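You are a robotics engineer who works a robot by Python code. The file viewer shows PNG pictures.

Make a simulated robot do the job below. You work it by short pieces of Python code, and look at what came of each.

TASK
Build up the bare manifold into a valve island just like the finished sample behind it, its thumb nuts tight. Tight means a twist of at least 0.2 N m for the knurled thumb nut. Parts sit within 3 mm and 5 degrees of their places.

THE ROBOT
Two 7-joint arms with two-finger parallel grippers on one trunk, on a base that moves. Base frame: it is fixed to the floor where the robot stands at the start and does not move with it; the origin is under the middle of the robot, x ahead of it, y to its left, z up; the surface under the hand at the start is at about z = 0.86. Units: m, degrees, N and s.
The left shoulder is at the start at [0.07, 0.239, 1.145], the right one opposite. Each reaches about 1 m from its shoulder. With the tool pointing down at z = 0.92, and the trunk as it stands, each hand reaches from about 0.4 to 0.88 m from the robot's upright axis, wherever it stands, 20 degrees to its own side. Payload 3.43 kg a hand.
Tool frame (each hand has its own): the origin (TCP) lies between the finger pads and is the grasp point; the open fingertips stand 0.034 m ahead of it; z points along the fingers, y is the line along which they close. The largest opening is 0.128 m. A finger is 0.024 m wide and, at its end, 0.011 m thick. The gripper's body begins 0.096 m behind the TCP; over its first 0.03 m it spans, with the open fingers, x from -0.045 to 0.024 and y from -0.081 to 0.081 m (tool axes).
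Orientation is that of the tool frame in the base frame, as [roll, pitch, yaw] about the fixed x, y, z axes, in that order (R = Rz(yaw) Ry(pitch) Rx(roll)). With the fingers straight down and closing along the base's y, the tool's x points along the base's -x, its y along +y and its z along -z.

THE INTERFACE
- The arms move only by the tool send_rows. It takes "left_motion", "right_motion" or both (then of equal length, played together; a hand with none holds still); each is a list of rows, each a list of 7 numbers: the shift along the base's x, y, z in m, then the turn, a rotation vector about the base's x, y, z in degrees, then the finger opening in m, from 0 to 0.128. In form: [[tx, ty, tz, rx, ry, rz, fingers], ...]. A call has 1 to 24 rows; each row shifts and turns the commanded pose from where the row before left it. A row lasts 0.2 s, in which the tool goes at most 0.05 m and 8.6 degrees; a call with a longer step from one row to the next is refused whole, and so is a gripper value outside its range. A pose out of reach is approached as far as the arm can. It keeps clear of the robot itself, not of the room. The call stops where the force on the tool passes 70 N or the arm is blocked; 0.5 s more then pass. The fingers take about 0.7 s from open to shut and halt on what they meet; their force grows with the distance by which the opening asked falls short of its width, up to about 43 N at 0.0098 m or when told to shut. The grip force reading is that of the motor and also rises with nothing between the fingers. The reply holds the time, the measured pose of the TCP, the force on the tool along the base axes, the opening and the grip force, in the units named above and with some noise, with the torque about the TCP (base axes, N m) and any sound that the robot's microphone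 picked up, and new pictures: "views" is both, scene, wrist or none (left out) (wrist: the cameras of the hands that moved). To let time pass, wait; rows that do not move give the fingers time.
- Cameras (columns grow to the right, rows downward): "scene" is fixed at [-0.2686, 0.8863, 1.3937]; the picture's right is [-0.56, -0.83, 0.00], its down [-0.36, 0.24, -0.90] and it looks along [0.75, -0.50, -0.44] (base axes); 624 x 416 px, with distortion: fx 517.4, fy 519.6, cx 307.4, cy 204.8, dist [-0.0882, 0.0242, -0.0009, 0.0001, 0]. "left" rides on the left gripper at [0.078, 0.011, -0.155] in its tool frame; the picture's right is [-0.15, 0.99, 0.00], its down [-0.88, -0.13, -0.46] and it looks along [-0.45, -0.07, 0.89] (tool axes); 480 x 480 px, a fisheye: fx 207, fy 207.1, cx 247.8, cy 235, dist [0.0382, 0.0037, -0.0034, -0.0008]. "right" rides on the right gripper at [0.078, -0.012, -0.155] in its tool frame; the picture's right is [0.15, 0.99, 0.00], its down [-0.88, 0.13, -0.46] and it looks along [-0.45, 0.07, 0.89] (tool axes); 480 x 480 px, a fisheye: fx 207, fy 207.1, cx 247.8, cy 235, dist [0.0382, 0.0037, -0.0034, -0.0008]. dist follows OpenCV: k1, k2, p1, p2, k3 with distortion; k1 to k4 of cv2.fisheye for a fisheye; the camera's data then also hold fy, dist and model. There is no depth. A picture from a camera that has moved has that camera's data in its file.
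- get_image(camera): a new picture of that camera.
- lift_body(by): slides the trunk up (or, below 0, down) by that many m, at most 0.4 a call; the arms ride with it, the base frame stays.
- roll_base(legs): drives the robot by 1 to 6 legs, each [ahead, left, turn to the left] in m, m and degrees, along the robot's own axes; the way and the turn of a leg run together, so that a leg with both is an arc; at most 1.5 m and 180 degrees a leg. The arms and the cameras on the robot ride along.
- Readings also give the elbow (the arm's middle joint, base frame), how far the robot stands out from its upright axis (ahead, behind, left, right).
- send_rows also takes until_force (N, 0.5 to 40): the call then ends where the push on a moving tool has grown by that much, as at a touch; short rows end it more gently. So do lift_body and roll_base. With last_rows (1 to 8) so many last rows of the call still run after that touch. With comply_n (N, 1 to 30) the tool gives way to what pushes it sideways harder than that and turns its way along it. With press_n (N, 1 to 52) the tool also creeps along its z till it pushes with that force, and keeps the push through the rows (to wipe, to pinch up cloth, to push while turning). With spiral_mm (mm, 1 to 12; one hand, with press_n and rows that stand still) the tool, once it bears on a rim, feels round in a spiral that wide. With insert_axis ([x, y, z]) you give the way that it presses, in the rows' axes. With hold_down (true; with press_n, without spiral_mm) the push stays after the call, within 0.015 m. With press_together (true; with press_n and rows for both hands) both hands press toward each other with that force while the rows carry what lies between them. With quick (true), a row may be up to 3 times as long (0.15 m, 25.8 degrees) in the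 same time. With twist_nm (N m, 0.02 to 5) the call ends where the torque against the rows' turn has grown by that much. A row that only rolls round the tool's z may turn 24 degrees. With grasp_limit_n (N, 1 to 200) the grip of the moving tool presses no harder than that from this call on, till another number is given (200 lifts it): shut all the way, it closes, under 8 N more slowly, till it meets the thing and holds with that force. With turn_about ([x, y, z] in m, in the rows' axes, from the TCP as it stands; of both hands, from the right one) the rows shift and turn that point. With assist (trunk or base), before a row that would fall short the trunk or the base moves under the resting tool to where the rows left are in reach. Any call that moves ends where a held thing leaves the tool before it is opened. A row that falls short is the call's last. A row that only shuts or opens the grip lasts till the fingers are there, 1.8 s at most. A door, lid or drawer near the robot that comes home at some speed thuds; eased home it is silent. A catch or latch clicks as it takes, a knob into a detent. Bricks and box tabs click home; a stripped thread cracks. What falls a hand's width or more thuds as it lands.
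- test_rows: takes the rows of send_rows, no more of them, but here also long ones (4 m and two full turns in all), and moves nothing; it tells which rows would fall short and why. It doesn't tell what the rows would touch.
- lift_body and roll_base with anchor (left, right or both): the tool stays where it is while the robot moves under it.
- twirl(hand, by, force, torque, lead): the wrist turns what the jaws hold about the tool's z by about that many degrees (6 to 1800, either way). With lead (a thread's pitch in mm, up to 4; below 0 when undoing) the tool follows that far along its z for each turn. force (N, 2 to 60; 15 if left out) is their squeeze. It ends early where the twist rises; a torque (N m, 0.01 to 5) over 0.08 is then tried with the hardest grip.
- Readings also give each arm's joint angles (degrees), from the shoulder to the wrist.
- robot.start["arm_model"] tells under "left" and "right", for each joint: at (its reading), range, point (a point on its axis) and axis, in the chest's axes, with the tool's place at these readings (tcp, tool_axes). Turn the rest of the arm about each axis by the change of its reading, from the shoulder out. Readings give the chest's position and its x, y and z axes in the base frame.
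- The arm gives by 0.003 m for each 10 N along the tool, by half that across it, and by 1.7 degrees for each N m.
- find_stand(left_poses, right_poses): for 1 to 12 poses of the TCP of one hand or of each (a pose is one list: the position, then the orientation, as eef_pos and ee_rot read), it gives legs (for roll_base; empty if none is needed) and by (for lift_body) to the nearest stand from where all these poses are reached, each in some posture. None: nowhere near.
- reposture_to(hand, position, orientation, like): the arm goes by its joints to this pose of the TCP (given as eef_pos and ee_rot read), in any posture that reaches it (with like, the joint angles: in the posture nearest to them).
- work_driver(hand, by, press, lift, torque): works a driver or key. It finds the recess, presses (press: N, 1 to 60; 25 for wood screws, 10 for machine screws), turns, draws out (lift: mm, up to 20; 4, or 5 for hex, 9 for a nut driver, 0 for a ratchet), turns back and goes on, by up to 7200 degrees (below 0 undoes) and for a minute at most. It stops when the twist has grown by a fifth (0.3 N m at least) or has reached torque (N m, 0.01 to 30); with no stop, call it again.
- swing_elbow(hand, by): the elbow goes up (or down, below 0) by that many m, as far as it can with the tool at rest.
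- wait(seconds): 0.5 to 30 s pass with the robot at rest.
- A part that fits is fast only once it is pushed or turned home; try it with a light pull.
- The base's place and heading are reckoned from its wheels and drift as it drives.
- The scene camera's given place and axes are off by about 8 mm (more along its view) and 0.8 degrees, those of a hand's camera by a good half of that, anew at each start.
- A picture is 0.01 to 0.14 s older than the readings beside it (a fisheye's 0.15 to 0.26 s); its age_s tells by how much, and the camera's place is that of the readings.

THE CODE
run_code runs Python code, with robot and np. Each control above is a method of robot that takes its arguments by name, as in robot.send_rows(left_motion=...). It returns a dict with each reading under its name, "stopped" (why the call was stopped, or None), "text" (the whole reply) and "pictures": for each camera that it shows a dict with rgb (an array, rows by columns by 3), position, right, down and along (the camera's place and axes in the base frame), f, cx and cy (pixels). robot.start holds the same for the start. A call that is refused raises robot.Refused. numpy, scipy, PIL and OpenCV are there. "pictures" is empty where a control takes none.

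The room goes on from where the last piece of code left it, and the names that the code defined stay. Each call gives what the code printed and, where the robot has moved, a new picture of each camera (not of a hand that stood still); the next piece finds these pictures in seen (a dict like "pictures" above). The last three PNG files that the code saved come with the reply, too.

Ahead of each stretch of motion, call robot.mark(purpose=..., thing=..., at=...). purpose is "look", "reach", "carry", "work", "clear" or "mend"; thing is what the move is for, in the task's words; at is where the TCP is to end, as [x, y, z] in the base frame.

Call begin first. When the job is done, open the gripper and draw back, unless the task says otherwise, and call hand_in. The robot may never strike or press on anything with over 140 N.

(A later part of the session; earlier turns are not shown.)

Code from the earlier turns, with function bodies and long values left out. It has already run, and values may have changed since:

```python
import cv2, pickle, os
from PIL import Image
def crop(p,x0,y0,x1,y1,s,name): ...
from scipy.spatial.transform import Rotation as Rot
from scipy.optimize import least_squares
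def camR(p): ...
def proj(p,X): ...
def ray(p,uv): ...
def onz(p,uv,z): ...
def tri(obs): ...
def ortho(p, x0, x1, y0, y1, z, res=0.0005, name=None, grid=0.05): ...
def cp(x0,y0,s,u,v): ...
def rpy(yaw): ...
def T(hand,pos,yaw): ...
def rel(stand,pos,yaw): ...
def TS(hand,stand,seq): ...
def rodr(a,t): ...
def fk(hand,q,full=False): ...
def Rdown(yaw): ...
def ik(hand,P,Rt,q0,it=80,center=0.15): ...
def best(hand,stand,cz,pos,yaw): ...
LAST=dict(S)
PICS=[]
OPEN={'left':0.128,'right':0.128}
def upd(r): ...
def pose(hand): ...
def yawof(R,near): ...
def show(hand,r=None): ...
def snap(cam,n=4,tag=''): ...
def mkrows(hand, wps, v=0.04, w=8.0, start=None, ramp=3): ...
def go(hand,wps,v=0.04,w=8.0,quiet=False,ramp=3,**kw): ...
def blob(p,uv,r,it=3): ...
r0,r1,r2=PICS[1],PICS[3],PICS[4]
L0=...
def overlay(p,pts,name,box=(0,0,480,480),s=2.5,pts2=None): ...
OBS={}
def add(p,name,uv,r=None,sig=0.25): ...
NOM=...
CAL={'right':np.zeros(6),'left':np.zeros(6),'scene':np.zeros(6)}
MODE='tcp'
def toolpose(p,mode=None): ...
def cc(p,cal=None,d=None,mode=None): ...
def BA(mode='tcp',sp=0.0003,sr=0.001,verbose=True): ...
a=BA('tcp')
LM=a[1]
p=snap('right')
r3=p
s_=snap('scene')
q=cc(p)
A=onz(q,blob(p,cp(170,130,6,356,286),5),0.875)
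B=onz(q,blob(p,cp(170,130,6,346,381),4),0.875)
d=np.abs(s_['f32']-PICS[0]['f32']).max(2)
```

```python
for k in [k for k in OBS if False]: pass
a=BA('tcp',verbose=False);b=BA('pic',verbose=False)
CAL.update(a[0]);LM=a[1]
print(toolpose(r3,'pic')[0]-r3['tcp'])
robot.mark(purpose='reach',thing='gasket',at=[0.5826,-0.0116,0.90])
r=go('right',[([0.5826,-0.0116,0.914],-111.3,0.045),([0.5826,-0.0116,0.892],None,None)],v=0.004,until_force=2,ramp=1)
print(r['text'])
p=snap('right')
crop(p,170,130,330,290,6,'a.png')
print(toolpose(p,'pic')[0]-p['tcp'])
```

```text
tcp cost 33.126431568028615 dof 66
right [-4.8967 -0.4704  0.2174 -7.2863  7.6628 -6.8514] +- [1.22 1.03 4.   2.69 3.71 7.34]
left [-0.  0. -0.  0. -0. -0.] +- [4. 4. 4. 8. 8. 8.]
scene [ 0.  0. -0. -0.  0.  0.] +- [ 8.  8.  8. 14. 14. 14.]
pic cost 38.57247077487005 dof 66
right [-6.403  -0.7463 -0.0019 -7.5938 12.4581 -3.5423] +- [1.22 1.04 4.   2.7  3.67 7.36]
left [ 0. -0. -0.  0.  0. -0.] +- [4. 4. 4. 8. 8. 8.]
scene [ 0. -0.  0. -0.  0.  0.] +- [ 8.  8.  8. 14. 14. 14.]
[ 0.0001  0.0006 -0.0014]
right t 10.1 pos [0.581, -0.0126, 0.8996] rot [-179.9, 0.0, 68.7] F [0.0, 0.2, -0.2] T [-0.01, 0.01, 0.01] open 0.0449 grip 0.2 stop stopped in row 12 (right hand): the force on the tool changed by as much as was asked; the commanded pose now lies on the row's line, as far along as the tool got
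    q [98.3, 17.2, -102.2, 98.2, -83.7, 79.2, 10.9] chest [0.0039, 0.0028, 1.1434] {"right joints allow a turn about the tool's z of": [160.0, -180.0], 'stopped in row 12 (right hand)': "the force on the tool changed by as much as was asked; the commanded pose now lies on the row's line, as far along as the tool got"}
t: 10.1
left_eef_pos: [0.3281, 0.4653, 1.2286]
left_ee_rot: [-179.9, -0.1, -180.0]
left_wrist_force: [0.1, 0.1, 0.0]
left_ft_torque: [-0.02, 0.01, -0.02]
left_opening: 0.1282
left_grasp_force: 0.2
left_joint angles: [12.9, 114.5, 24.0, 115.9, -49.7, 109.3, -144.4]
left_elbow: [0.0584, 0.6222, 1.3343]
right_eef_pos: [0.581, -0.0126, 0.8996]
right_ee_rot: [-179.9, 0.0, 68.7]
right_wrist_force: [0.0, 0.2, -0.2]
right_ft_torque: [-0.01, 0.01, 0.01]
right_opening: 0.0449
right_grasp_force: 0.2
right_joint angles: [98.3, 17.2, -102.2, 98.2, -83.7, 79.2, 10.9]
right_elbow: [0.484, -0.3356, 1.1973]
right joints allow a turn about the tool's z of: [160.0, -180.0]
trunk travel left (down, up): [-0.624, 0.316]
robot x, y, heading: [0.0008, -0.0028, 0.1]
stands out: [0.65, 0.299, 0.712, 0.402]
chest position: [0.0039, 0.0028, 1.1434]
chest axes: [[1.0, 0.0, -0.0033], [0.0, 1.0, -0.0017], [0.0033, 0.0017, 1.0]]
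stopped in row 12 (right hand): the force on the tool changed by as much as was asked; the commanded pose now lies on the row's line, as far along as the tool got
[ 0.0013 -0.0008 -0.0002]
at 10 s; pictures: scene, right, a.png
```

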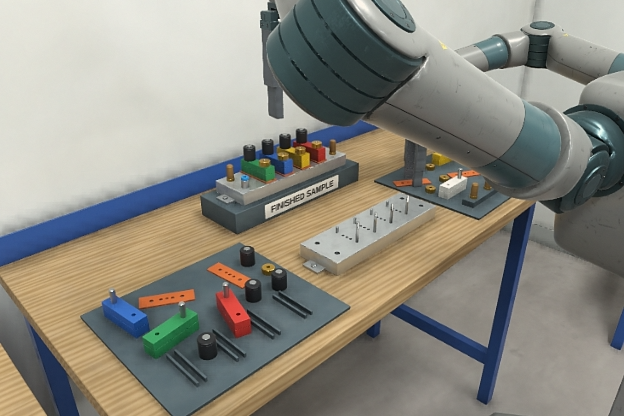

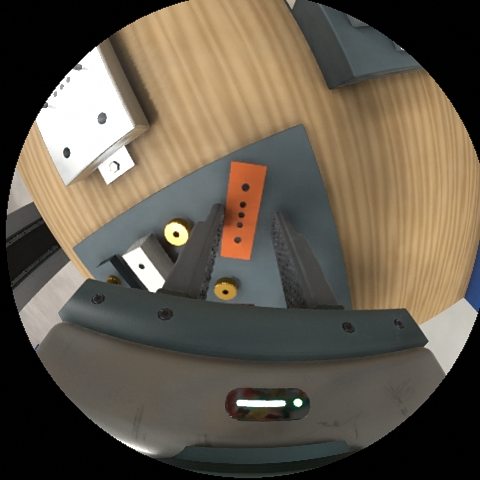

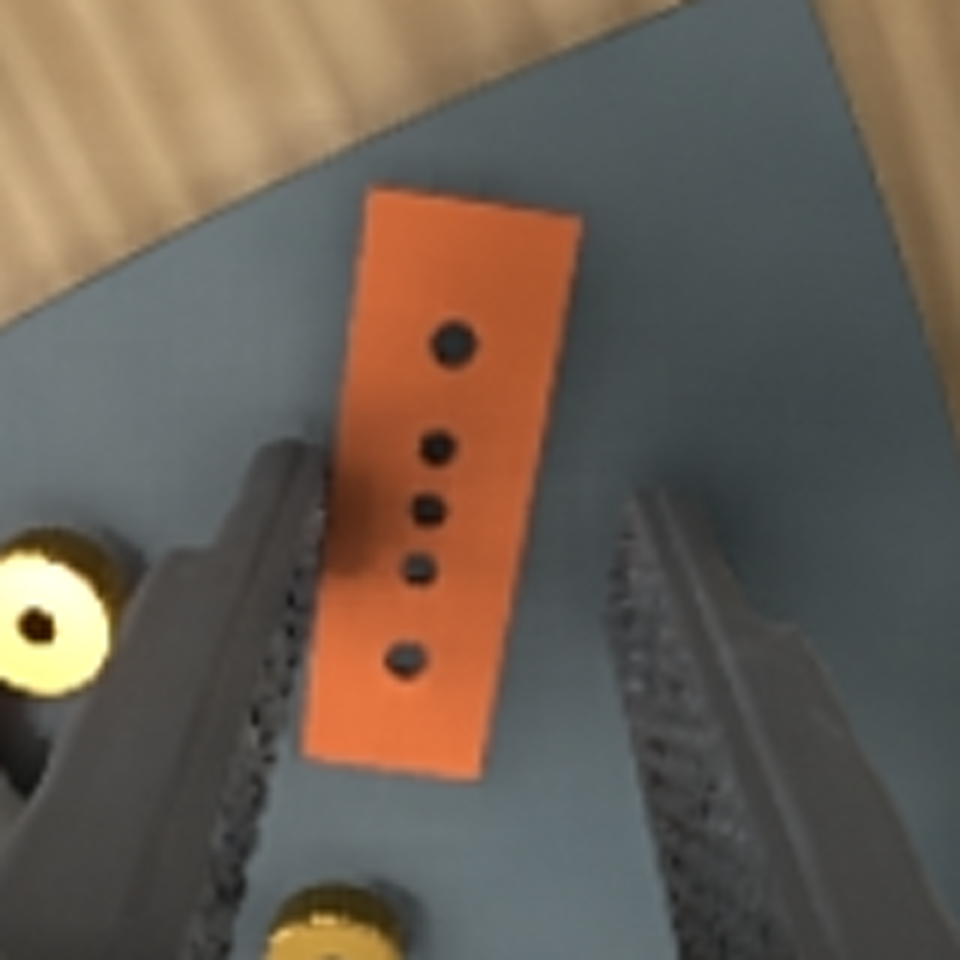

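```python
r4=p;q=cc(p)
def tl(q,X): return q['T']+np.asarray(X)@q['RT'].T
o=p['open']/2
pts={k:proj(q,X) for k,X in LM.items()}
f2={i:proj(q,tl(q,[sx*0.012,sy*(o+t),0.034])) for i,(sx,sy,t) in enumerate([(a_,b_,c_) for a_ in(-1,1) for b_ in (-1,1) for c_ in (0,.011)])}
overlay(p,pts,'a.png',(40,80,340,320),4,f2)
overlay(p,{},'b.png',(190,170,310,270),9,f2)
for z in (0.868,0.875):
    A=onz(q,blob(p,cp(170,130,6,453,343),5),z);B=onz(q,blob(p,cp(170,130,6,405,660),4.5),z);print(A,B,(A+B)/2,np.linalg.norm(A-B))
s_=snap('scene')
crop(s_,380,140,470,205,10,'c.png')
```

```text
[0.5856 0.016  0.868 ] [ 0.5656 -0.0355  0.868 ] [ 0.5756 -0.0097  0.868 ] 0.055313486542014546
[0.586  0.0177 0.875 ] [ 0.5668 -0.032   0.875 ] [ 0.5764 -0.0071  0.875 ] 0.05324186013729623
at 10 s; pictures: a.png, b.png, c.png
```

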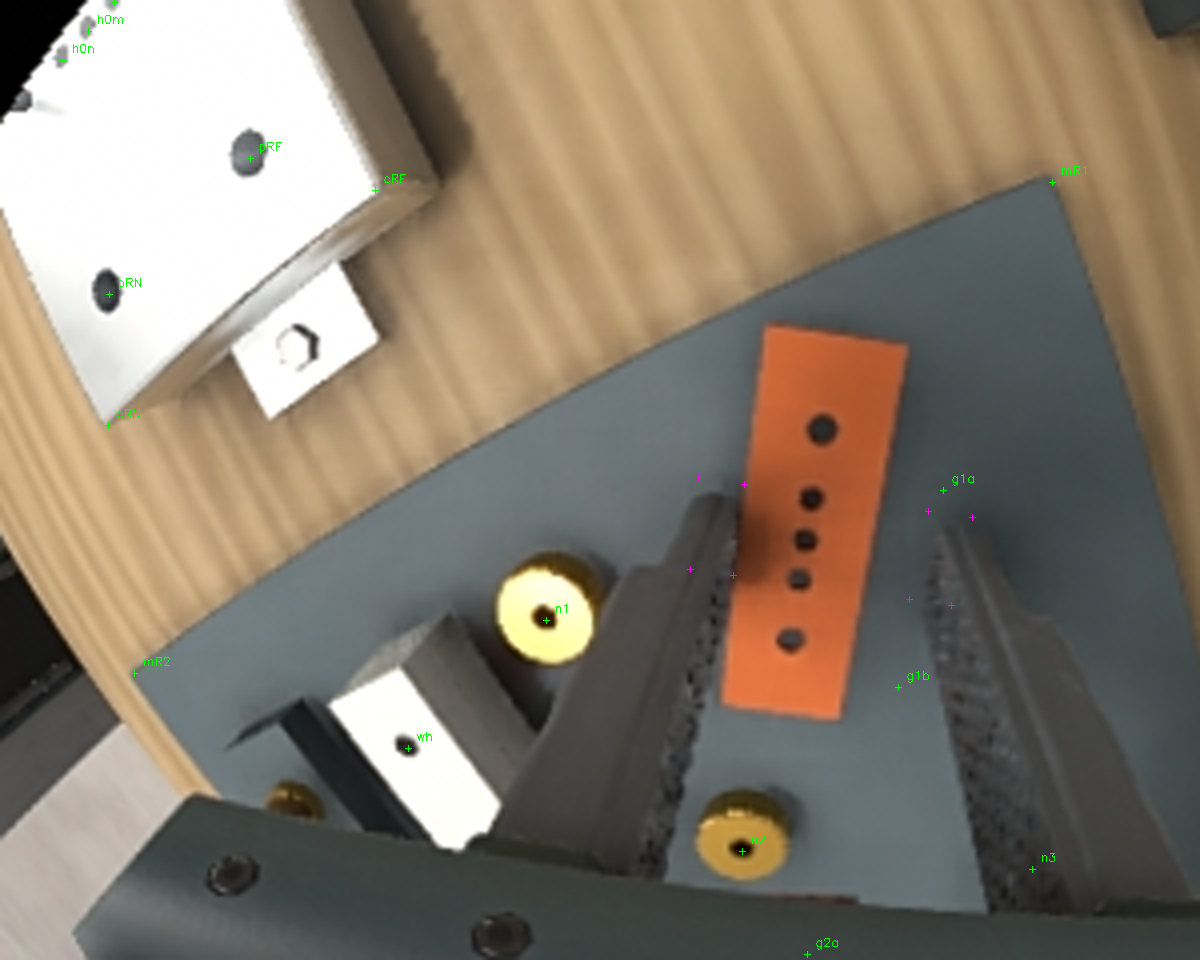

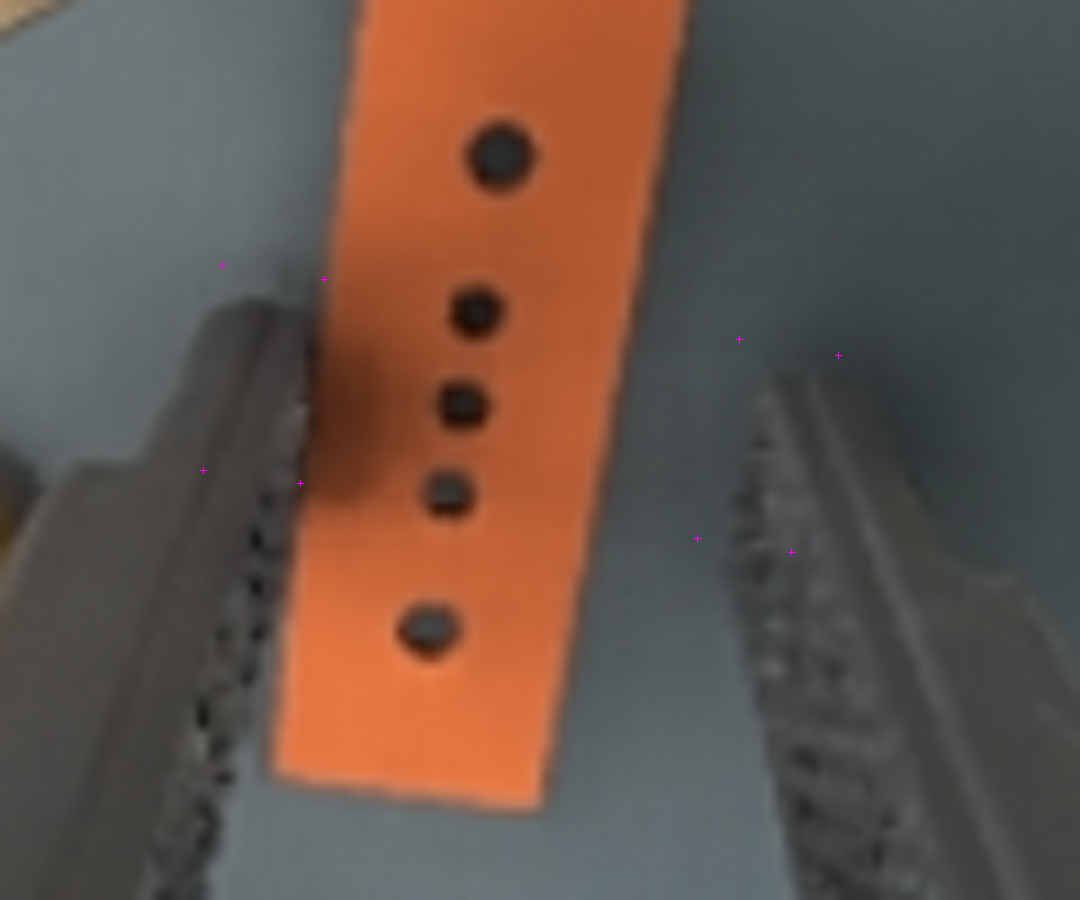

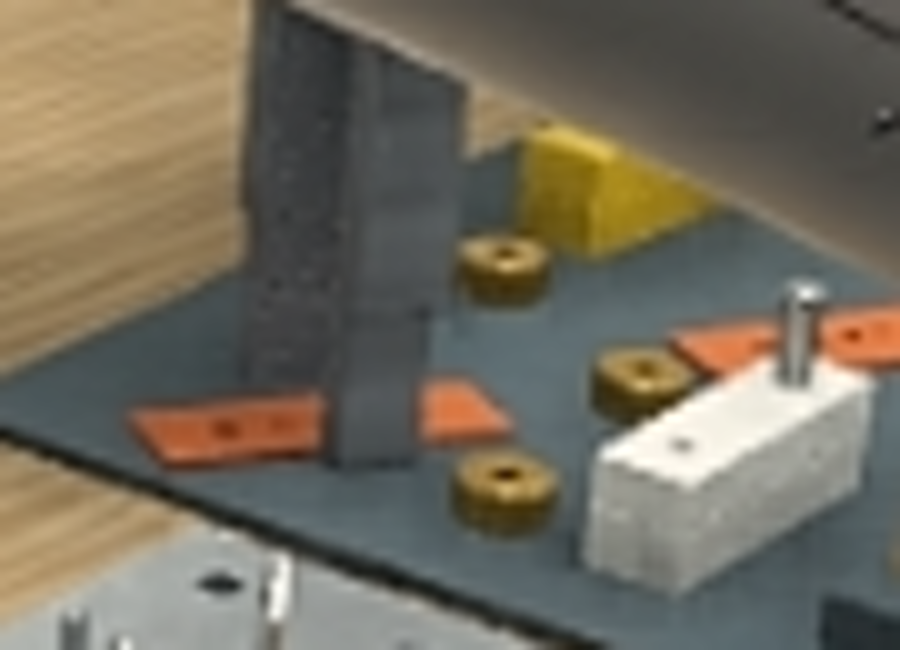

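```python
for k in ['n1','n2','wh','pRF','pRN']:
    add(r4,k,proj(q,LM[k]),{'p':7,'h':3.,'n':4,'w':4,'g':3.2}[k[0]])
def grip(hand,op,lim=None,n=1):
    kw={'grasp_limit_n':lim} if lim else {}
    r=upd(robot.send_rows(**{hand+'_motion':[[0,0,0,0,0,0,op]]*n},**kw)); OPEN[hand]=op; show(hand,r); return r
grip('right',0.0,15)
p=snap('right');r5=p
crop(p,170,130,330,290,6,'a.png')
if 0.026<LAST['right_opening']<0.036:
    robot.mark(purpose='carry',thing='gasket',at=[0.448,0.165,0.927])
    go('right',[([0.581,-0.0126,0.93],None,None),([0.52,0.06,1.0],-140,None)],v=0.03)
    p=snap('right');r6=p
    crop(p,170,130,330,290,6,'b.png')
```

```text
right t 11.7 pos [0.5815, -0.0128, 0.8999] rot [-179.9, 0.2, 68.8] F [0.2, 0.7, -0.1] T [-0.01, -0.04, -0.01] open 0.0293 grip 11.7 stop None
    q [98.2, 17.1, -102.1, 97.9, -83.5, 79.4, 10.6] chest [0.0038, 0.0029, 1.1435] {'left_mean force': [0.12, 0.0, 0.1], 'right_mean force': [-0.07, 0.03, -0.03], "right joints allow a turn about the tool's z of": [160.0, -180.0]}
right t 13.5 pos [0.519, 0.0591, 1.0009] rot [179.5, 0.0, 40.0] F [0.0, -0.3, 0.3] T [-0.01, -0.02, 0.02] open 0.0293 grip 12.4 stop None
    q [107.9, 9.3, -97.1, 100.8, -73.7, 83.1, 49.3] chest [0.0035, 0.0032, 1.1435] {"right joints allow a turn about the tool's z of": [160.0, -220.0]}
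at 13 s; pictures: scene, right, a.png, b.png
```

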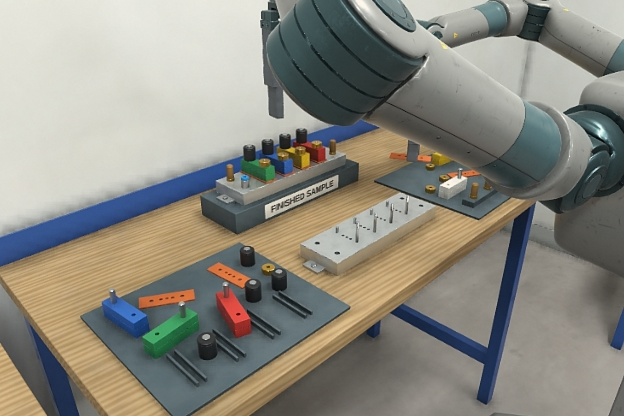

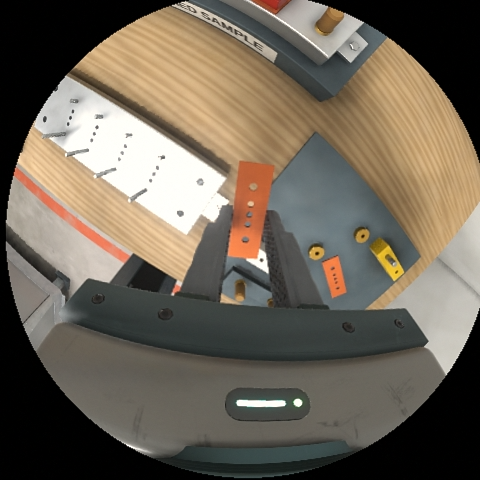

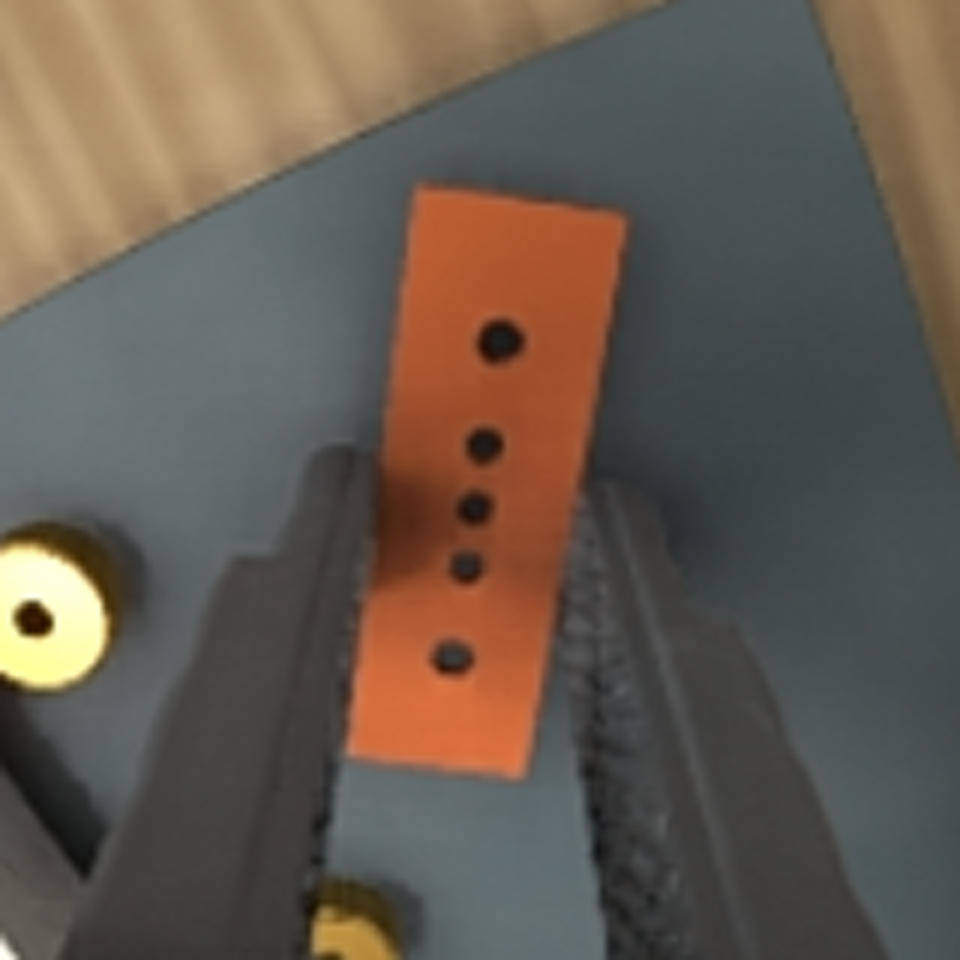

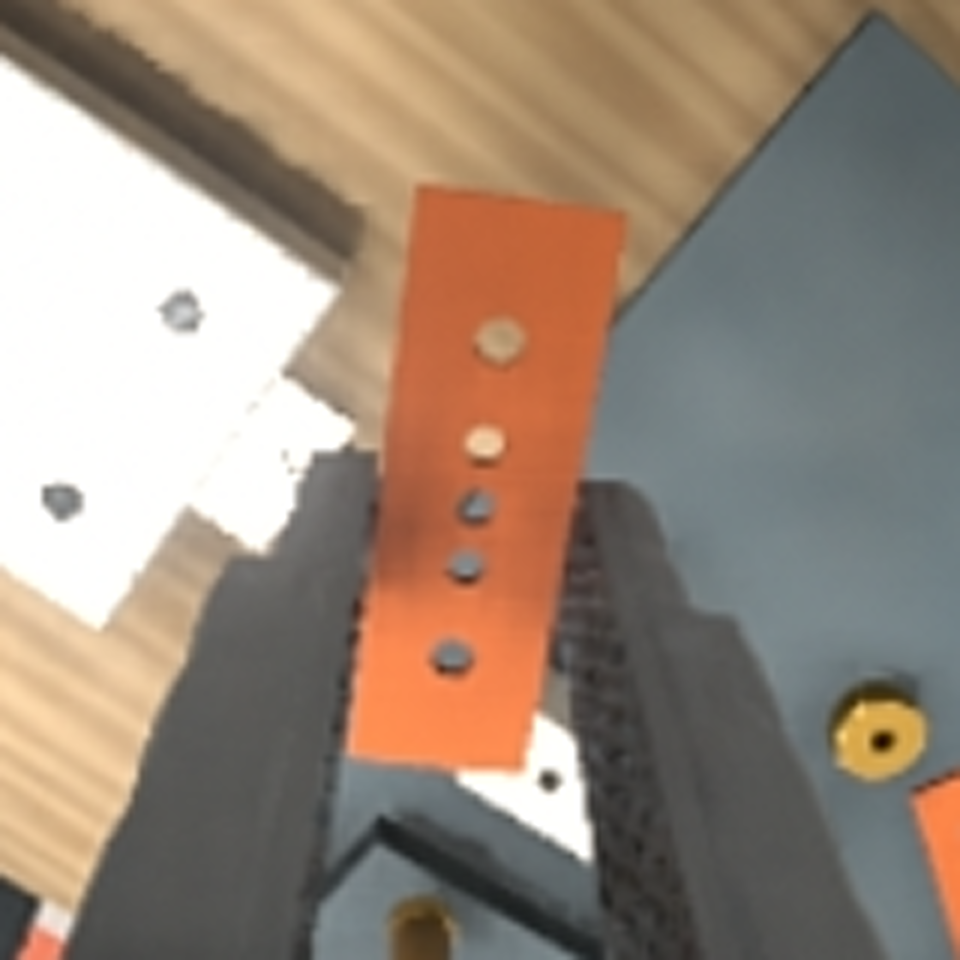

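```python
def toolcam(p):
    q=dict(p); t,Rn=NOM[p['cam']];c=CAL[p['cam']]
    q['position']=t+c[:3]; q['right'],q['down'],q['along']=(Rot.from_rotvec(c[3:]).as_matrix()@Rn).T; return q
def samp(im,uv): 
    uv=np.asarray(uv,np.float32); sh=uv.shape[:-1]; u=uv.reshape(1,-1,2) if uv.ndim!=3 else uv
    o=cv2.remap(im.astype(np.float32),u[...,0],u[...,1],cv2.INTER_CUBIC); return o.reshape(*sh,*im.shape[2:])
def edge(p,chan,P0_,dirv,half=0.004,n=41):
    ts=np.linspace(-half,half,n); v=samp(chan,proj(p,P0_+ts[:,None]*dirv))
    g=-np.gradient(v); i=np.argmax(g); w=np.clip(g-0.4*g[i],0,None)*(np.abs(ts-ts[i])<0.002)
    return P0_+dirv*(w@ts)/w.sum()
tc=toolcam(r5)
lum=r5['f32']@np.array([.3,.59,.11]); red=r5['f32'][...,0]
z=0.027
H=[onz(tc,blob(r5,cp(170,130,6,*uv),rr),z) for uv,rr in [((500,341),5),((484,444),4),((475,507),4),((466,567),4),((452,657),4.5)]]
print(np.array(H))
c=(H[0]+H[4])/2
for x in (-0.04,-0.03,0.02,0.03,0.04):
    e1=edge(tc,red,c+[x,0.015,0],np.array([0,1,0]));e2=edge(tc,red,c+[x,-0.015,0],np.array([0,-1,0])); print(x,e1[1],e2[1],e1[1]-e2[1])
for y in (-0.01,0,0.01):
    e1=edge(tc,red,c+[0.048,y,0],np.array([1,0,0]));e2=edge(tc,red,c+[-0.048,y,0],np.array([-1,0,0])); print(y,e1[0],e2[0],e1[0]-e2[0])
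q=cc(r6)
overlay(r6,{k:proj(q,X) for k,X in LM.items()},'a.png',(30,70,240,240),5)
crop(PICS[0],295,180,445,280,7,'b.png')
crop(PICS[2],120,180,250,260,8,'c.png')
print(LM)
```

```text
[[ 0.031   0.0005  0.027 ]
 [ 0.0144  0.0008  0.027 ]
 [ 0.0038  0.0009  0.027 ]
 [-0.0062  0.0013  0.027 ]
 [-0.023   0.0016  0.027 ]]
-0.04 0.017477710495452773 -0.014317605086760683 0.031795315582213456
-0.03 0.01696594667963139 -0.013996365926033852 0.03096231260566524
0.02 0.016377123491637374 -0.014806931334927264 0.03118405482656464
0.03 0.01611125969158289 -0.01493316054086863 0.03104442023245152
0.04 0.016073245981511046 -0.015178912406563933 0.03125215838807498
-0.01 0.05255542984399809 -0.04474917405659838 0.09730460390059648
0 0.052425099273214926 -0.044334391221440554 0.09675949049465549
0.01 0.05284351085485862 -0.04426588578394541 0.09710939663880402
{'cRF': array([0.5147, 0.0928, 0.8996]), 'cRN': array([0.4203, 0.0727, 0.8979]), 'g1a': array([ 0.6099, -0.0015,  0.8759]), 'g1b': array([ 0.5903, -0.0499,  0.877 ]), 'g2a': array([ 0.5461, -0.1369,  0.8827]), 'g2b': array([ 0.5305, -0.1888,  0.8781]), 'h0f': array([0.4591, 0.165 , 0.8972]), 'h0m': array([0.4487, 0.1633, 0.8967]), 'h0n': array([0.4393, 0.1609, 0.8972]), 'mR1': array([0.6438, 0.0614, 0.8801]), 'mR2': array([0.3517, 0.0007, 0.8726]), 'mR3': array([ 0.4213, -0.3326,  0.8699]), 'n1': array([ 0.5136, -0.0082,  0.8869]), 'n2': array([ 0.5406, -0.0852,  0.8882]), 'n3': array([ 0.6175, -0.1124,  0.8867]), 'pRF': array([0.4867, 0.1118, 0.8973]), 'pRN': array([0.4361, 0.1008, 0.898 ]), 'wh': array([ 0.4741, -0.0252,  0.9052])}
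at 13 s; pictures: a.png, b.png, c.png
```

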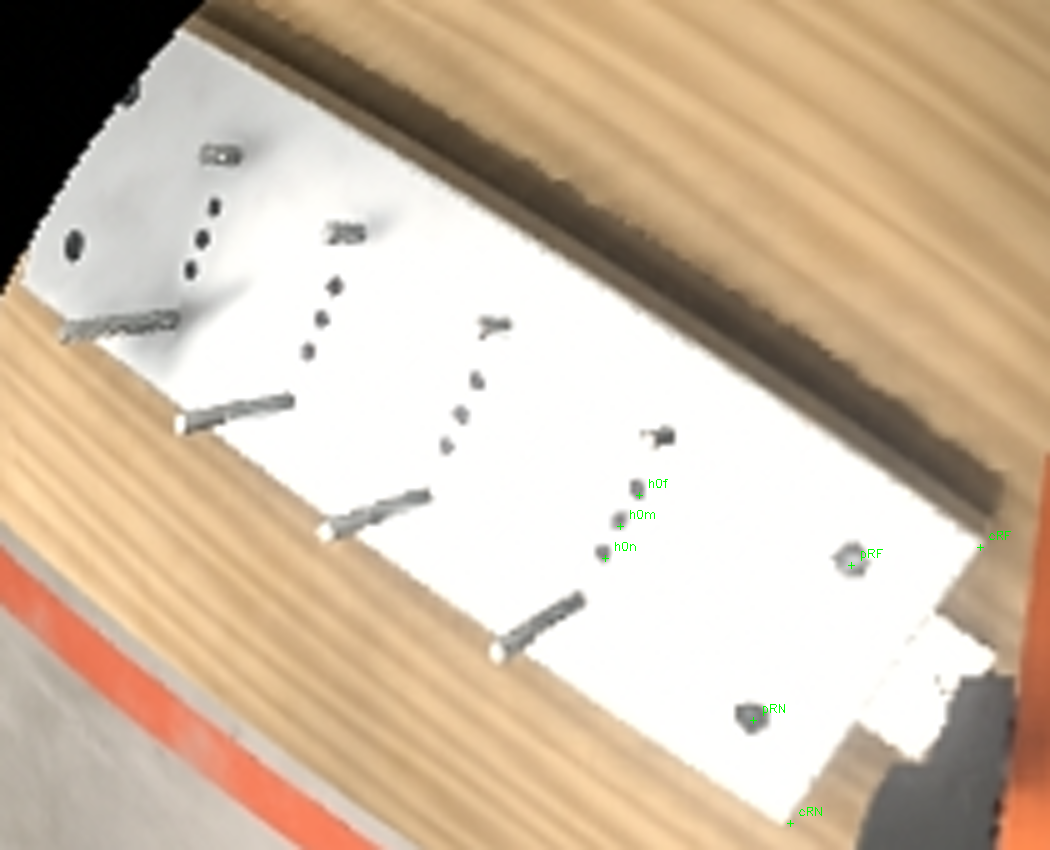

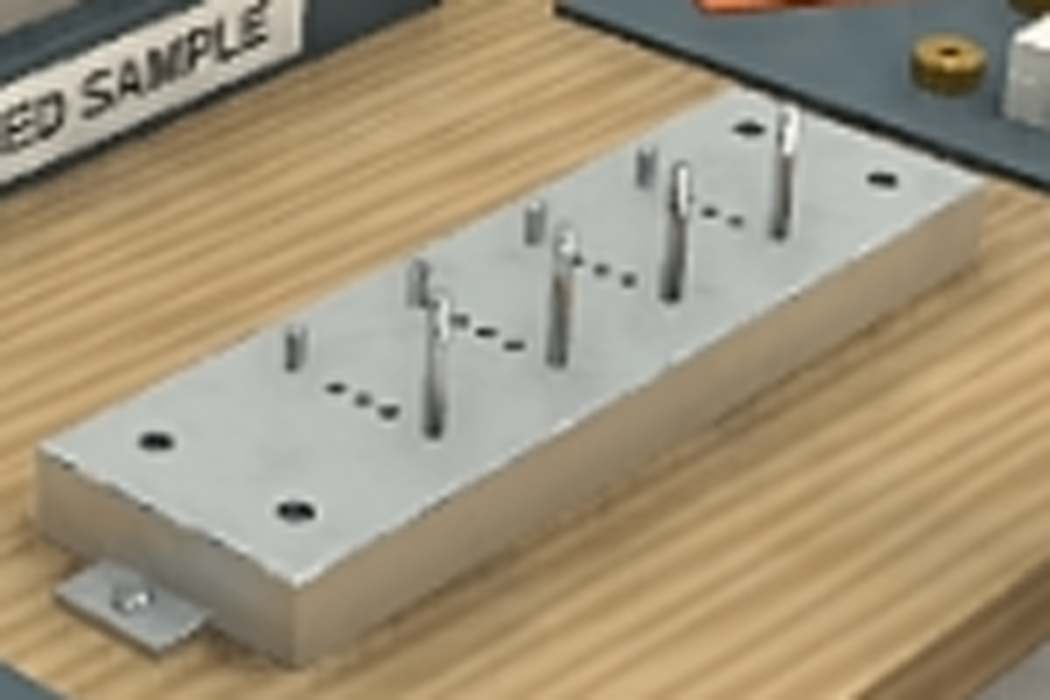

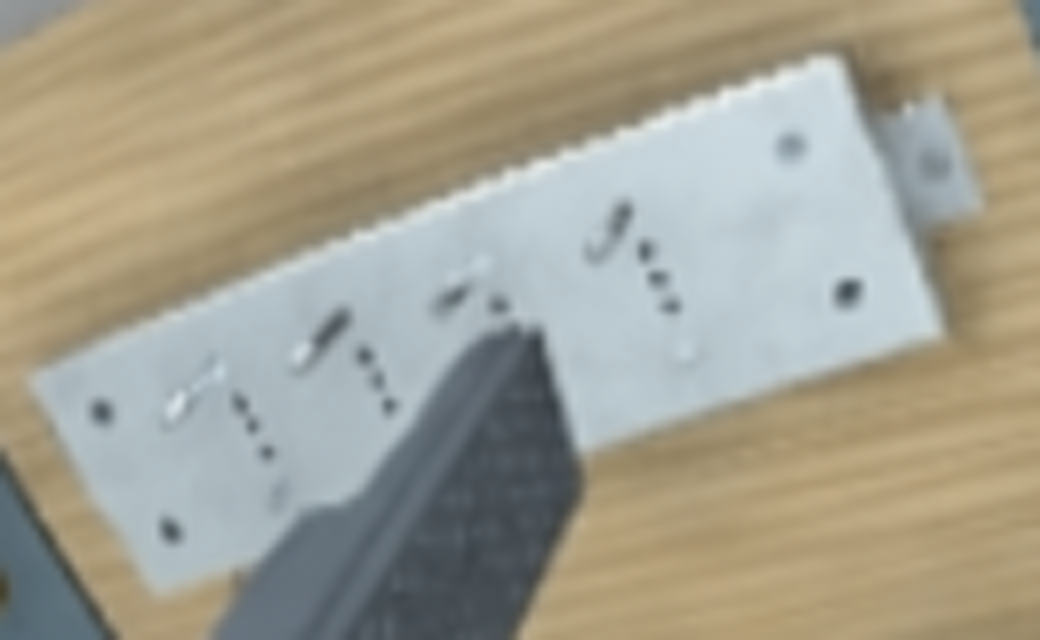

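```python
sc0,l0=PICS[0],PICS[2]
for k,uv in dict(h0f=(637,489),h0m=(620,520),h0n=(603,553),h1f=(477,381),h1m=(461,414),h1n=(446,446),h2f=(335,286),h2m=(321,319),h2n=(308,351),h3f=(214,207),h3m=(202,239),h3n=(190,270)).items(): add(r6,k,cp(30,70,5,*uv),2.6,.3)
for k,uv in dict(pRF=(851,560),pRN=(751,717),pLN=(73,245)).items(): add(r6,k,cp(30,70,5,*uv),4.8,.4)
for k in ('n2','n3'): add(r6,k,proj(cc(r6),LM[k]),3)
add(r6,'mR1',cp(170,130,6,875,10),sig=.7)
for k,uv in dict(h0m=(709,212),h0n=(736,221),h1m=(601,270),h1n=(628,280),h2m=(485,332),h2n=(513,345),h3f=(335,388),h3m=(362,400),h3n=(389,412)).items(): add(sc0,k,cp(295,180,7,*uv),1.9,.35)
for k,uv in dict(pRF=(748,129),pRN=(882,180),pLN=(296,511),pLF=(156,441)).items(): add(sc0,k,cp(295,180,7,*uv),3.8)
add(sc0,'n1',cp(360,130,6,423,345),sig=.5);add(sc0,'n2',cp(360,130,6,507,281),sig=.5);add(sc0,'n3',cp(360,130,6,421,211),sig=.5);add(sc0,'wh',cp(360,130,6,529,327),2.5,sig=.4)
for k,uv in dict(h0f=(267,453),h0m=(252,427),h0n=(239,402),h1f=(390,406),h1m=(376,379),h1n=(364,355),h3f=(671,305),h3m=(657,278),h3n=(646,252)).items(): add(l0,k,cp(120,180,8,*uv),1.7,.35)
for k,uv in dict(pRF=(171,530),pRN=(101,411),pLN=(791,145),pLF=(848,292)).items(): add(l0,k,cp(120,180,8,*uv),3.2)
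for k,uv in dict(pLN=(721,285),pLF=(724,385)).items(): add(r0,k,cp(280,20,5,*uv),3.2)
for k,uv in dict(h1n=(439,233),h1m=(440,254),h1f=(441,275),h2n=(544,259),h2m=(544,279),h2f=(546,300),h3n=(637,286),h3m=(638,305),h3f=(640,326)).items(): add(r0,k,cp(280,20,5,*uv),1.9,.35)
MP=np.array([0.435,0.245,0.887,np.radians(11.5),0.054,0.010,0.026,0.14]) # x y z th pitch hole portx porty
def mloc(n,m):
    if n[0]=='h' and len(n)==3: return np.array([{'f':1,'m':0,'n':-1}[n[2]]*m[5],(int(n[1])-1.5)*m[4],0])
    if n[0]=='p' and len(n)==3: return np.array([{'F':1,'N':-1}[n[2]]*m[6],{'L':1,'R':-1}[n[1]]*m[7],0])
def mw(l,m=None):
    m=MP if m is None else m; c,s=np.cos(m[3]),np.sin(m[3]); l=np.asarray(l,float)
    return np.stack([m[0]+c*l[...,0]-s*l[...,1],m[1]+s*l[...,0]+c*l[...,1],m[2]+l[...,2]],-1)
MN=['h%d%s'%(i,c) for i in range(4) for c in 'fmn']+['pRF','pRN','pLF','pLN']
ZP={'g1a':(0.867,.001),'g1b':(0.867,.001),'g2a':(0.867,.001),'g2b':(0.867,.001),'mR1':(0.865,.001),'mR2':(0.865,.001),'mR3':(0.865,.001)}
INH=[] # (cam, uvA, uvB, z, length)  held-part centre line: y=0
INH.append(('right',blob(r5,cp(170,130,6,500,341),5),blob(r5,cp(170,130,6,452,657),4.5),0.0328,r5))
DP={}
from scipy.sparse import lil_matrix
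def BA(mode='tcp',sp=0.0005,sr=0.0015,verbose=False,apply=True):
    global MP,LM,DP
    cnt={}
    for i,n in OBS: cnt[n]=cnt.get(n,0)+1
    names=sorted(n for n in cnt if cnt[n]>=2 and n not in MN); alln=MN+names; ids=sorted({i for i,n in OBS if n in alln})
    X0=np.array([tri([(cc(PICS[i],mode=mode),OBS[(i,n)][0]) for i in ids if (i,n) in OBS])[0] for n in names])
    cams=['right','left','scene']; per={i:([alln.index(n) for j,n in OBS if j==i and n in alln],np.array([OBS[(j,n)][0] for j,n in OBS if j==i and n in alln]),np.array([OBS[(j,n)][1] for j,n in OBS if j==i and n in alln])) for i in ids}
    pr=np.array([[.005,.004,.008]+[.008]*3]*2+[[.012]*3+[.014]*3])
    def un(x): return x[:18].reshape(3,6),x[18:26],x[26:26+6*len(ids)].reshape(-1,6),x[26+6*len(ids):].reshape(-1,3)
    def fp(k,C,D,XX):
        i=ids[k];ix,uv,sg=per[i]; e=((proj(cc(PICS[i],C[cams.index(PICS[i]['cam'])],D[k],mode),XX[ix])-uv)/sg[:,None]).ravel()
        return e/(1+(e/3)**2)**.25
    def f(x):
        C,m,D,X=un(x);XX=np.vstack([mw([mloc(n,m) for n in MN],m),X])
        out=[fp(k,C,D,XX) for k in range(len(ids))]
        out+=[(D/np.array([sp]*3+[sr]*3)).ravel(),(C/pr).ravel(),[(X[names.index(n),2]-z)/s for n,(z,s) in ZP.items() if n in names]]
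        for cam,ua,ub,z,p in INH:
            c=C[cams.index(cam)];q=dict(p);t,Rn=NOM[cam];q['position']=t+c[:3];q['right'],q['down'],q['along']=(Rot.from_rotvec(c[3:]).as_matrix()@Rn).T
            A,B=onz(q,ua,z),onz(q,ub,z); out.append([(A[1]+B[1])/2/0.0003,(A[1]-B[1])/0.0003,(np.linalg.norm(A-B)-0.052)/0.0004])
        return np.concatenate(out)
    off=np.r_[0,np.cumsum([2*len(per[i][0]) for i in ids])]
    def jac(x):
        f0=f(x);J=np.zeros((len(f0),len(x)));h=1e-6
        for j in range(26):
            y=x.copy();y[j]+=h;J[:,j]=(f(y)-f0)/h
        for a in range(6):
            y=x.copy();y[26+a:26+6*len(ids):6]+=h;d=(f(y)-f0)/h
            for k in range(len(ids)):
                J[off[k]:off[k+1],26+6*k+a]=d[off[k]:off[k+1]]; J[off[-1]+6*k+a,26+6*k+a]=d[off[-1]+6*k+a]
        b=26+6*len(ids)
        for a in range(3):
            y=x.copy();y[b+a::3]+=h;d=(f(y)-f0)/h
            for k,i in enumerate(ids):
                for r_,ix in enumerate(per[i][0]):
                    if ix>=16: J[off[k]+2*r_:off[k]+2*r_+2,b+3*(ix-16)+a]=d[off[k]+2*r_:off[k]+2*r_+2]
            o=off[-1]+6*len(ids)+18
            for r_,n in enumerate([n for n in ZP if n in names]): J[o+r_,b+3*names.index(n)+a]=d[o+r_]
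        return J
    s=least_squares(f,np.r_[np.array([CAL[c] for c in cams]).ravel(),MP,np.zeros(6*len(ids)),X0.ravel()],jac=jac,x_scale=1e-3,method='lm',max_nfev=30)
    C,m,D,X=un(s.x); J=jac(s.x); sd=np.sqrt(np.diag(np.linalg.inv(J.T@J))); Cs,ms,Ds,Xs=un(sd)
    print(mode,'cost',round(2*s.cost,1),'dof',len(s.fun)-len(s.x))
    for k,c in enumerate(cams): print(c,np.round(C[k]*1e3,2),'+-',np.round(Cs[k]*1e3,2))
    print('manifold',m,np.degrees(m[3]),'+-',np.round(ms*1e3,2))
    if verbose:
        for n,x,e in zip(names,X,Xs): print(n,x,np.round(e*1e3,1))
        for k,(i,d) in enumerate(zip(ids,D)): print(i,PICS[i]['cam'],np.round(d*1e3,2),'rms',np.round(np.sqrt(np.mean(s.fun[off[k]:off[k+1]]**2)),2))
    if apply:
        CAL.update(zip(cams,C));MP=m;LM=dict(zip(alln,np.vstack([mw([mloc(n,m) for n in MN],m),X])));DP=dict(zip(ids,D))
BA('pic',apply=False);BA('tcp',verbose=True)
```

```text
pic cost 71.0 dof 211
right [-5.14  0.26 11.53 -5.32  9.7   8.28] +- [0.8  0.42 1.04 1.43 2.12 2.95]
left [ 2.29 -0.23  0.69  1.01  3.96 -6.17] +- [3.28 2.64 3.55 5.31 6.24 3.75]
scene [-8.2   8.01  4.73  3.93  2.06 -7.09] +- [6.75 3.63 5.82 3.38 6.75 3.82]
manifold [0.4361 0.2475 0.8866 0.1923 0.0553 0.0101 0.0262 0.1408] 11.020480368002888 +- [1.03 0.83 1.13 3.14 0.2  0.1  0.12 0.46]
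tcp cost 60.7 dof 211
right [-5.67  0.7  11.99 -3.44 10.49  9.4 ] +- [0.79 0.42 1.04 1.43 2.12 2.96]
left [ 1.18 -1.53  2.33  1.55  3.13 -5.51] +- [3.27 2.63 3.54 5.31 6.25 3.75]
scene [-5.55  5.38  4.94  4.89  2.14 -7.97] +- [6.73 3.62 5.81 3.37 6.75 3.83]
manifold [0.4364 0.2463 0.8874 0.1906 0.0551 0.01   0.0261 0.1403] 10.922606707808434 +- [1.03 0.83 1.14 3.14 0.2  0.1  0.12 0.46]
cRF [0.5162 0.0942 0.8893] [3.1 1.9 8.4]
cRN [0.4216 0.0758 0.8878] [3.7 1.2 5.4]
g1a [ 0.6094 -0.0013  0.8668] [0.4 0.5 1. ]
g1b [ 0.589  -0.0492  0.8669] [0.5 0.6 0.9]
g2a [ 0.5425 -0.1374  0.8681] [0.7 0.9 0.8]
g2b [ 0.5268 -0.1875  0.8666] [0.9 1.1 0.9]
mR1 [0.6446 0.0613 0.8648] [0.5 0.6 1. ]
mR2 [0.3536 0.0054 0.8649] [1.7 1.2 1. ]
mR3 [ 0.4179 -0.3248  0.8649] [2.  2.3 1. ]
n1 [ 0.5128 -0.0066  0.8753] [0.6 0.6 1.2]
n2 [ 0.5384 -0.0843  0.8756] [0.6 0.8 1.1]
n3 [ 0.6149 -0.1122  0.8763] [0.6 0.9 1.3]
wh [ 0.4731 -0.023   0.8937] [0.7 0.7 1.1]
0 scene [0. 0. 0. 0. 0. 0.] rms 0.26
1 right [-0.12 -0.27  0.2  -0.31  0.76 -0.55] rms 0.32
2 left [-0.01 -0.02 -0.01 -0.02  0.09  0.21] rms 0.44
3 right [ 0.6   0.27 -0.18  0.47 -1.41  0.6 ] rms 0.33
4 right [ 0.08 -0.06  1.02 -0.95  0.44 -2.36] rms 0.39
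6 right [-0.55  0.37 -0.29  0.84  0.33 -0.11] rms 0.51
8 right [-0.11 -0.06  0.06 -0.02 -0.15  0.26] rms 0.27
11 right [ 0.12 -0.24 -0.82  0.58 -0.03  1.99] rms 0.36
at 13 s; pictures: none, as the robot has not moved
```

```python
def st(i,x=0,z=0): return mw([x,(i-1.5)*MP[4],z])
def ccd(p): return cc(p,d=DP.get(p['id']))
q=ccd(r6);qs_=ccd(sc0)
for i,(a_,b_) in enumerate([((497,654),(788,106)),((325,532),(682,164)),((181,424),(566,227)),((64,333),(440,293))]):
    X,e=tri([(q,cp(30,70,5,*a_)),(qs_,cp(295,180,7,*b_))]); print(X-st(i,-0.026),e)
pts={}
for i in range(4):
    pts['s%d'%i]=st(i,-.026);pts['S%d'%i]=st(i,-.026,.045);pts['d%d'%i]=st(i,.026);pts['D%d'%i]=st(i,.026,.014)
overlay(sc0,{k:proj(qs_,X) for k,X in pts.items()},'a.png',(295,180,445,280),7)
overlay(r6,{k:proj(q,X) for k,X in pts.items()},'b.png',(30,70,240,240),5)
tc=toolcam(r5)
GA,GB=onz(tc,INH[0][1],0.0328),onz(tc,INH[0][2],0.0328);print(GA,GB)
```

```text
[-0.0001  0.0001  0.0451] [array([-0.1, -0.5]), array([ 0.3, -0.1])]
[-0.0004  0.      0.0448] [array([-0. , -0.1]), array([ 0., -0.])]
[-0.0004 -0.      0.0443] [array([0. , 0.1]), array([-0.1, -0. ])]
[-0.0001 -0.0001  0.044 ] [array([-0., -0.]), array([0., 0.])]
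[ 0.0319 -0.0001  0.0328] [-0.0201  0.0001  0.0328]
at 13 s; pictures: a.png, b.png
```

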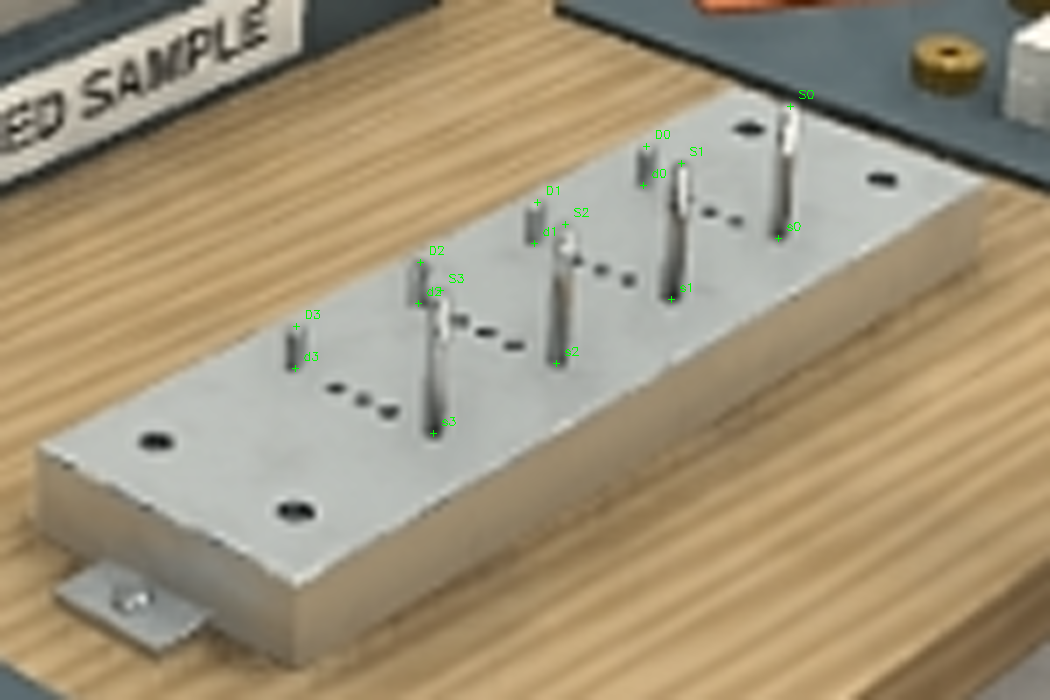

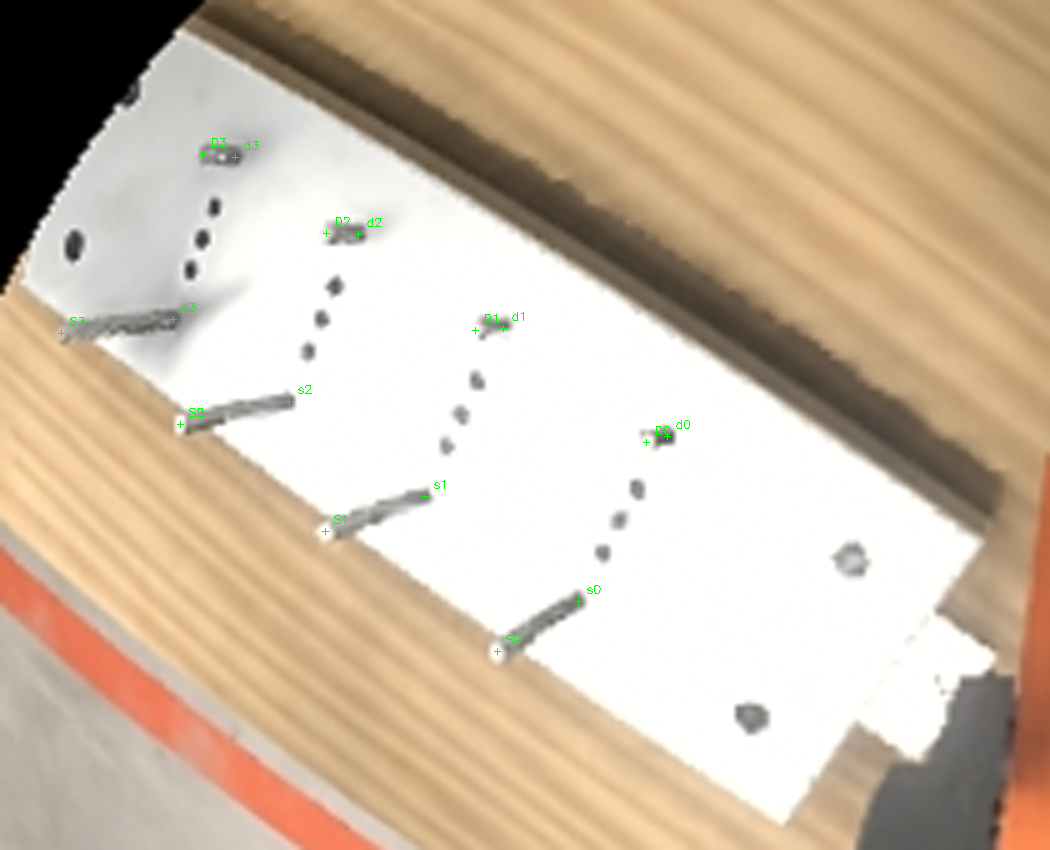

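```python
TH=np.degrees(MP[3])
def tcp_for(Xw,Xt,yaw): return np.asarray(Xw)-Rdown(yaw)@np.asarray(Xt)
tg=tcp_for(st(0,-0.026,0.045+0.008),GB,TH-180);print(tg)
go('right',[(tg+[0.01,-0.015,0.022],TH-178,None),(tg,TH-180,None)],v=0.025)
p=snap('right');r7=p;q=cc(p)
pts={k:proj(q,LM[k]) for k in MN}; pts.update({'S%d'%i:proj(q,st(i,-.026,.045)) for i in range(4)})
overlay(p,pts,'a.png',(70,120,350,290),4)
crop(p,200,150,300,270,8,'b.png')
```

```text
[0.4463 0.1641 0.9732]
right t 15.4 pos [0.4476, 0.1649, 0.9727] rot [-179.6, -0.3, 10.7] F [-0.2, 0.2, 0.0] T [-0.01, 0.02, -0.03] open 0.0293 grip 11.9 stop None
    q [109.5, -5.0, -99.9, 99.4, -72.7, 75.5, 89.9] chest [0.0027, 0.0029, 1.1448] {"right joints allow a turn about the tool's z of": [100.0, -260.0]}
at 15 s; pictures: scene, right, a.png, b.png
```

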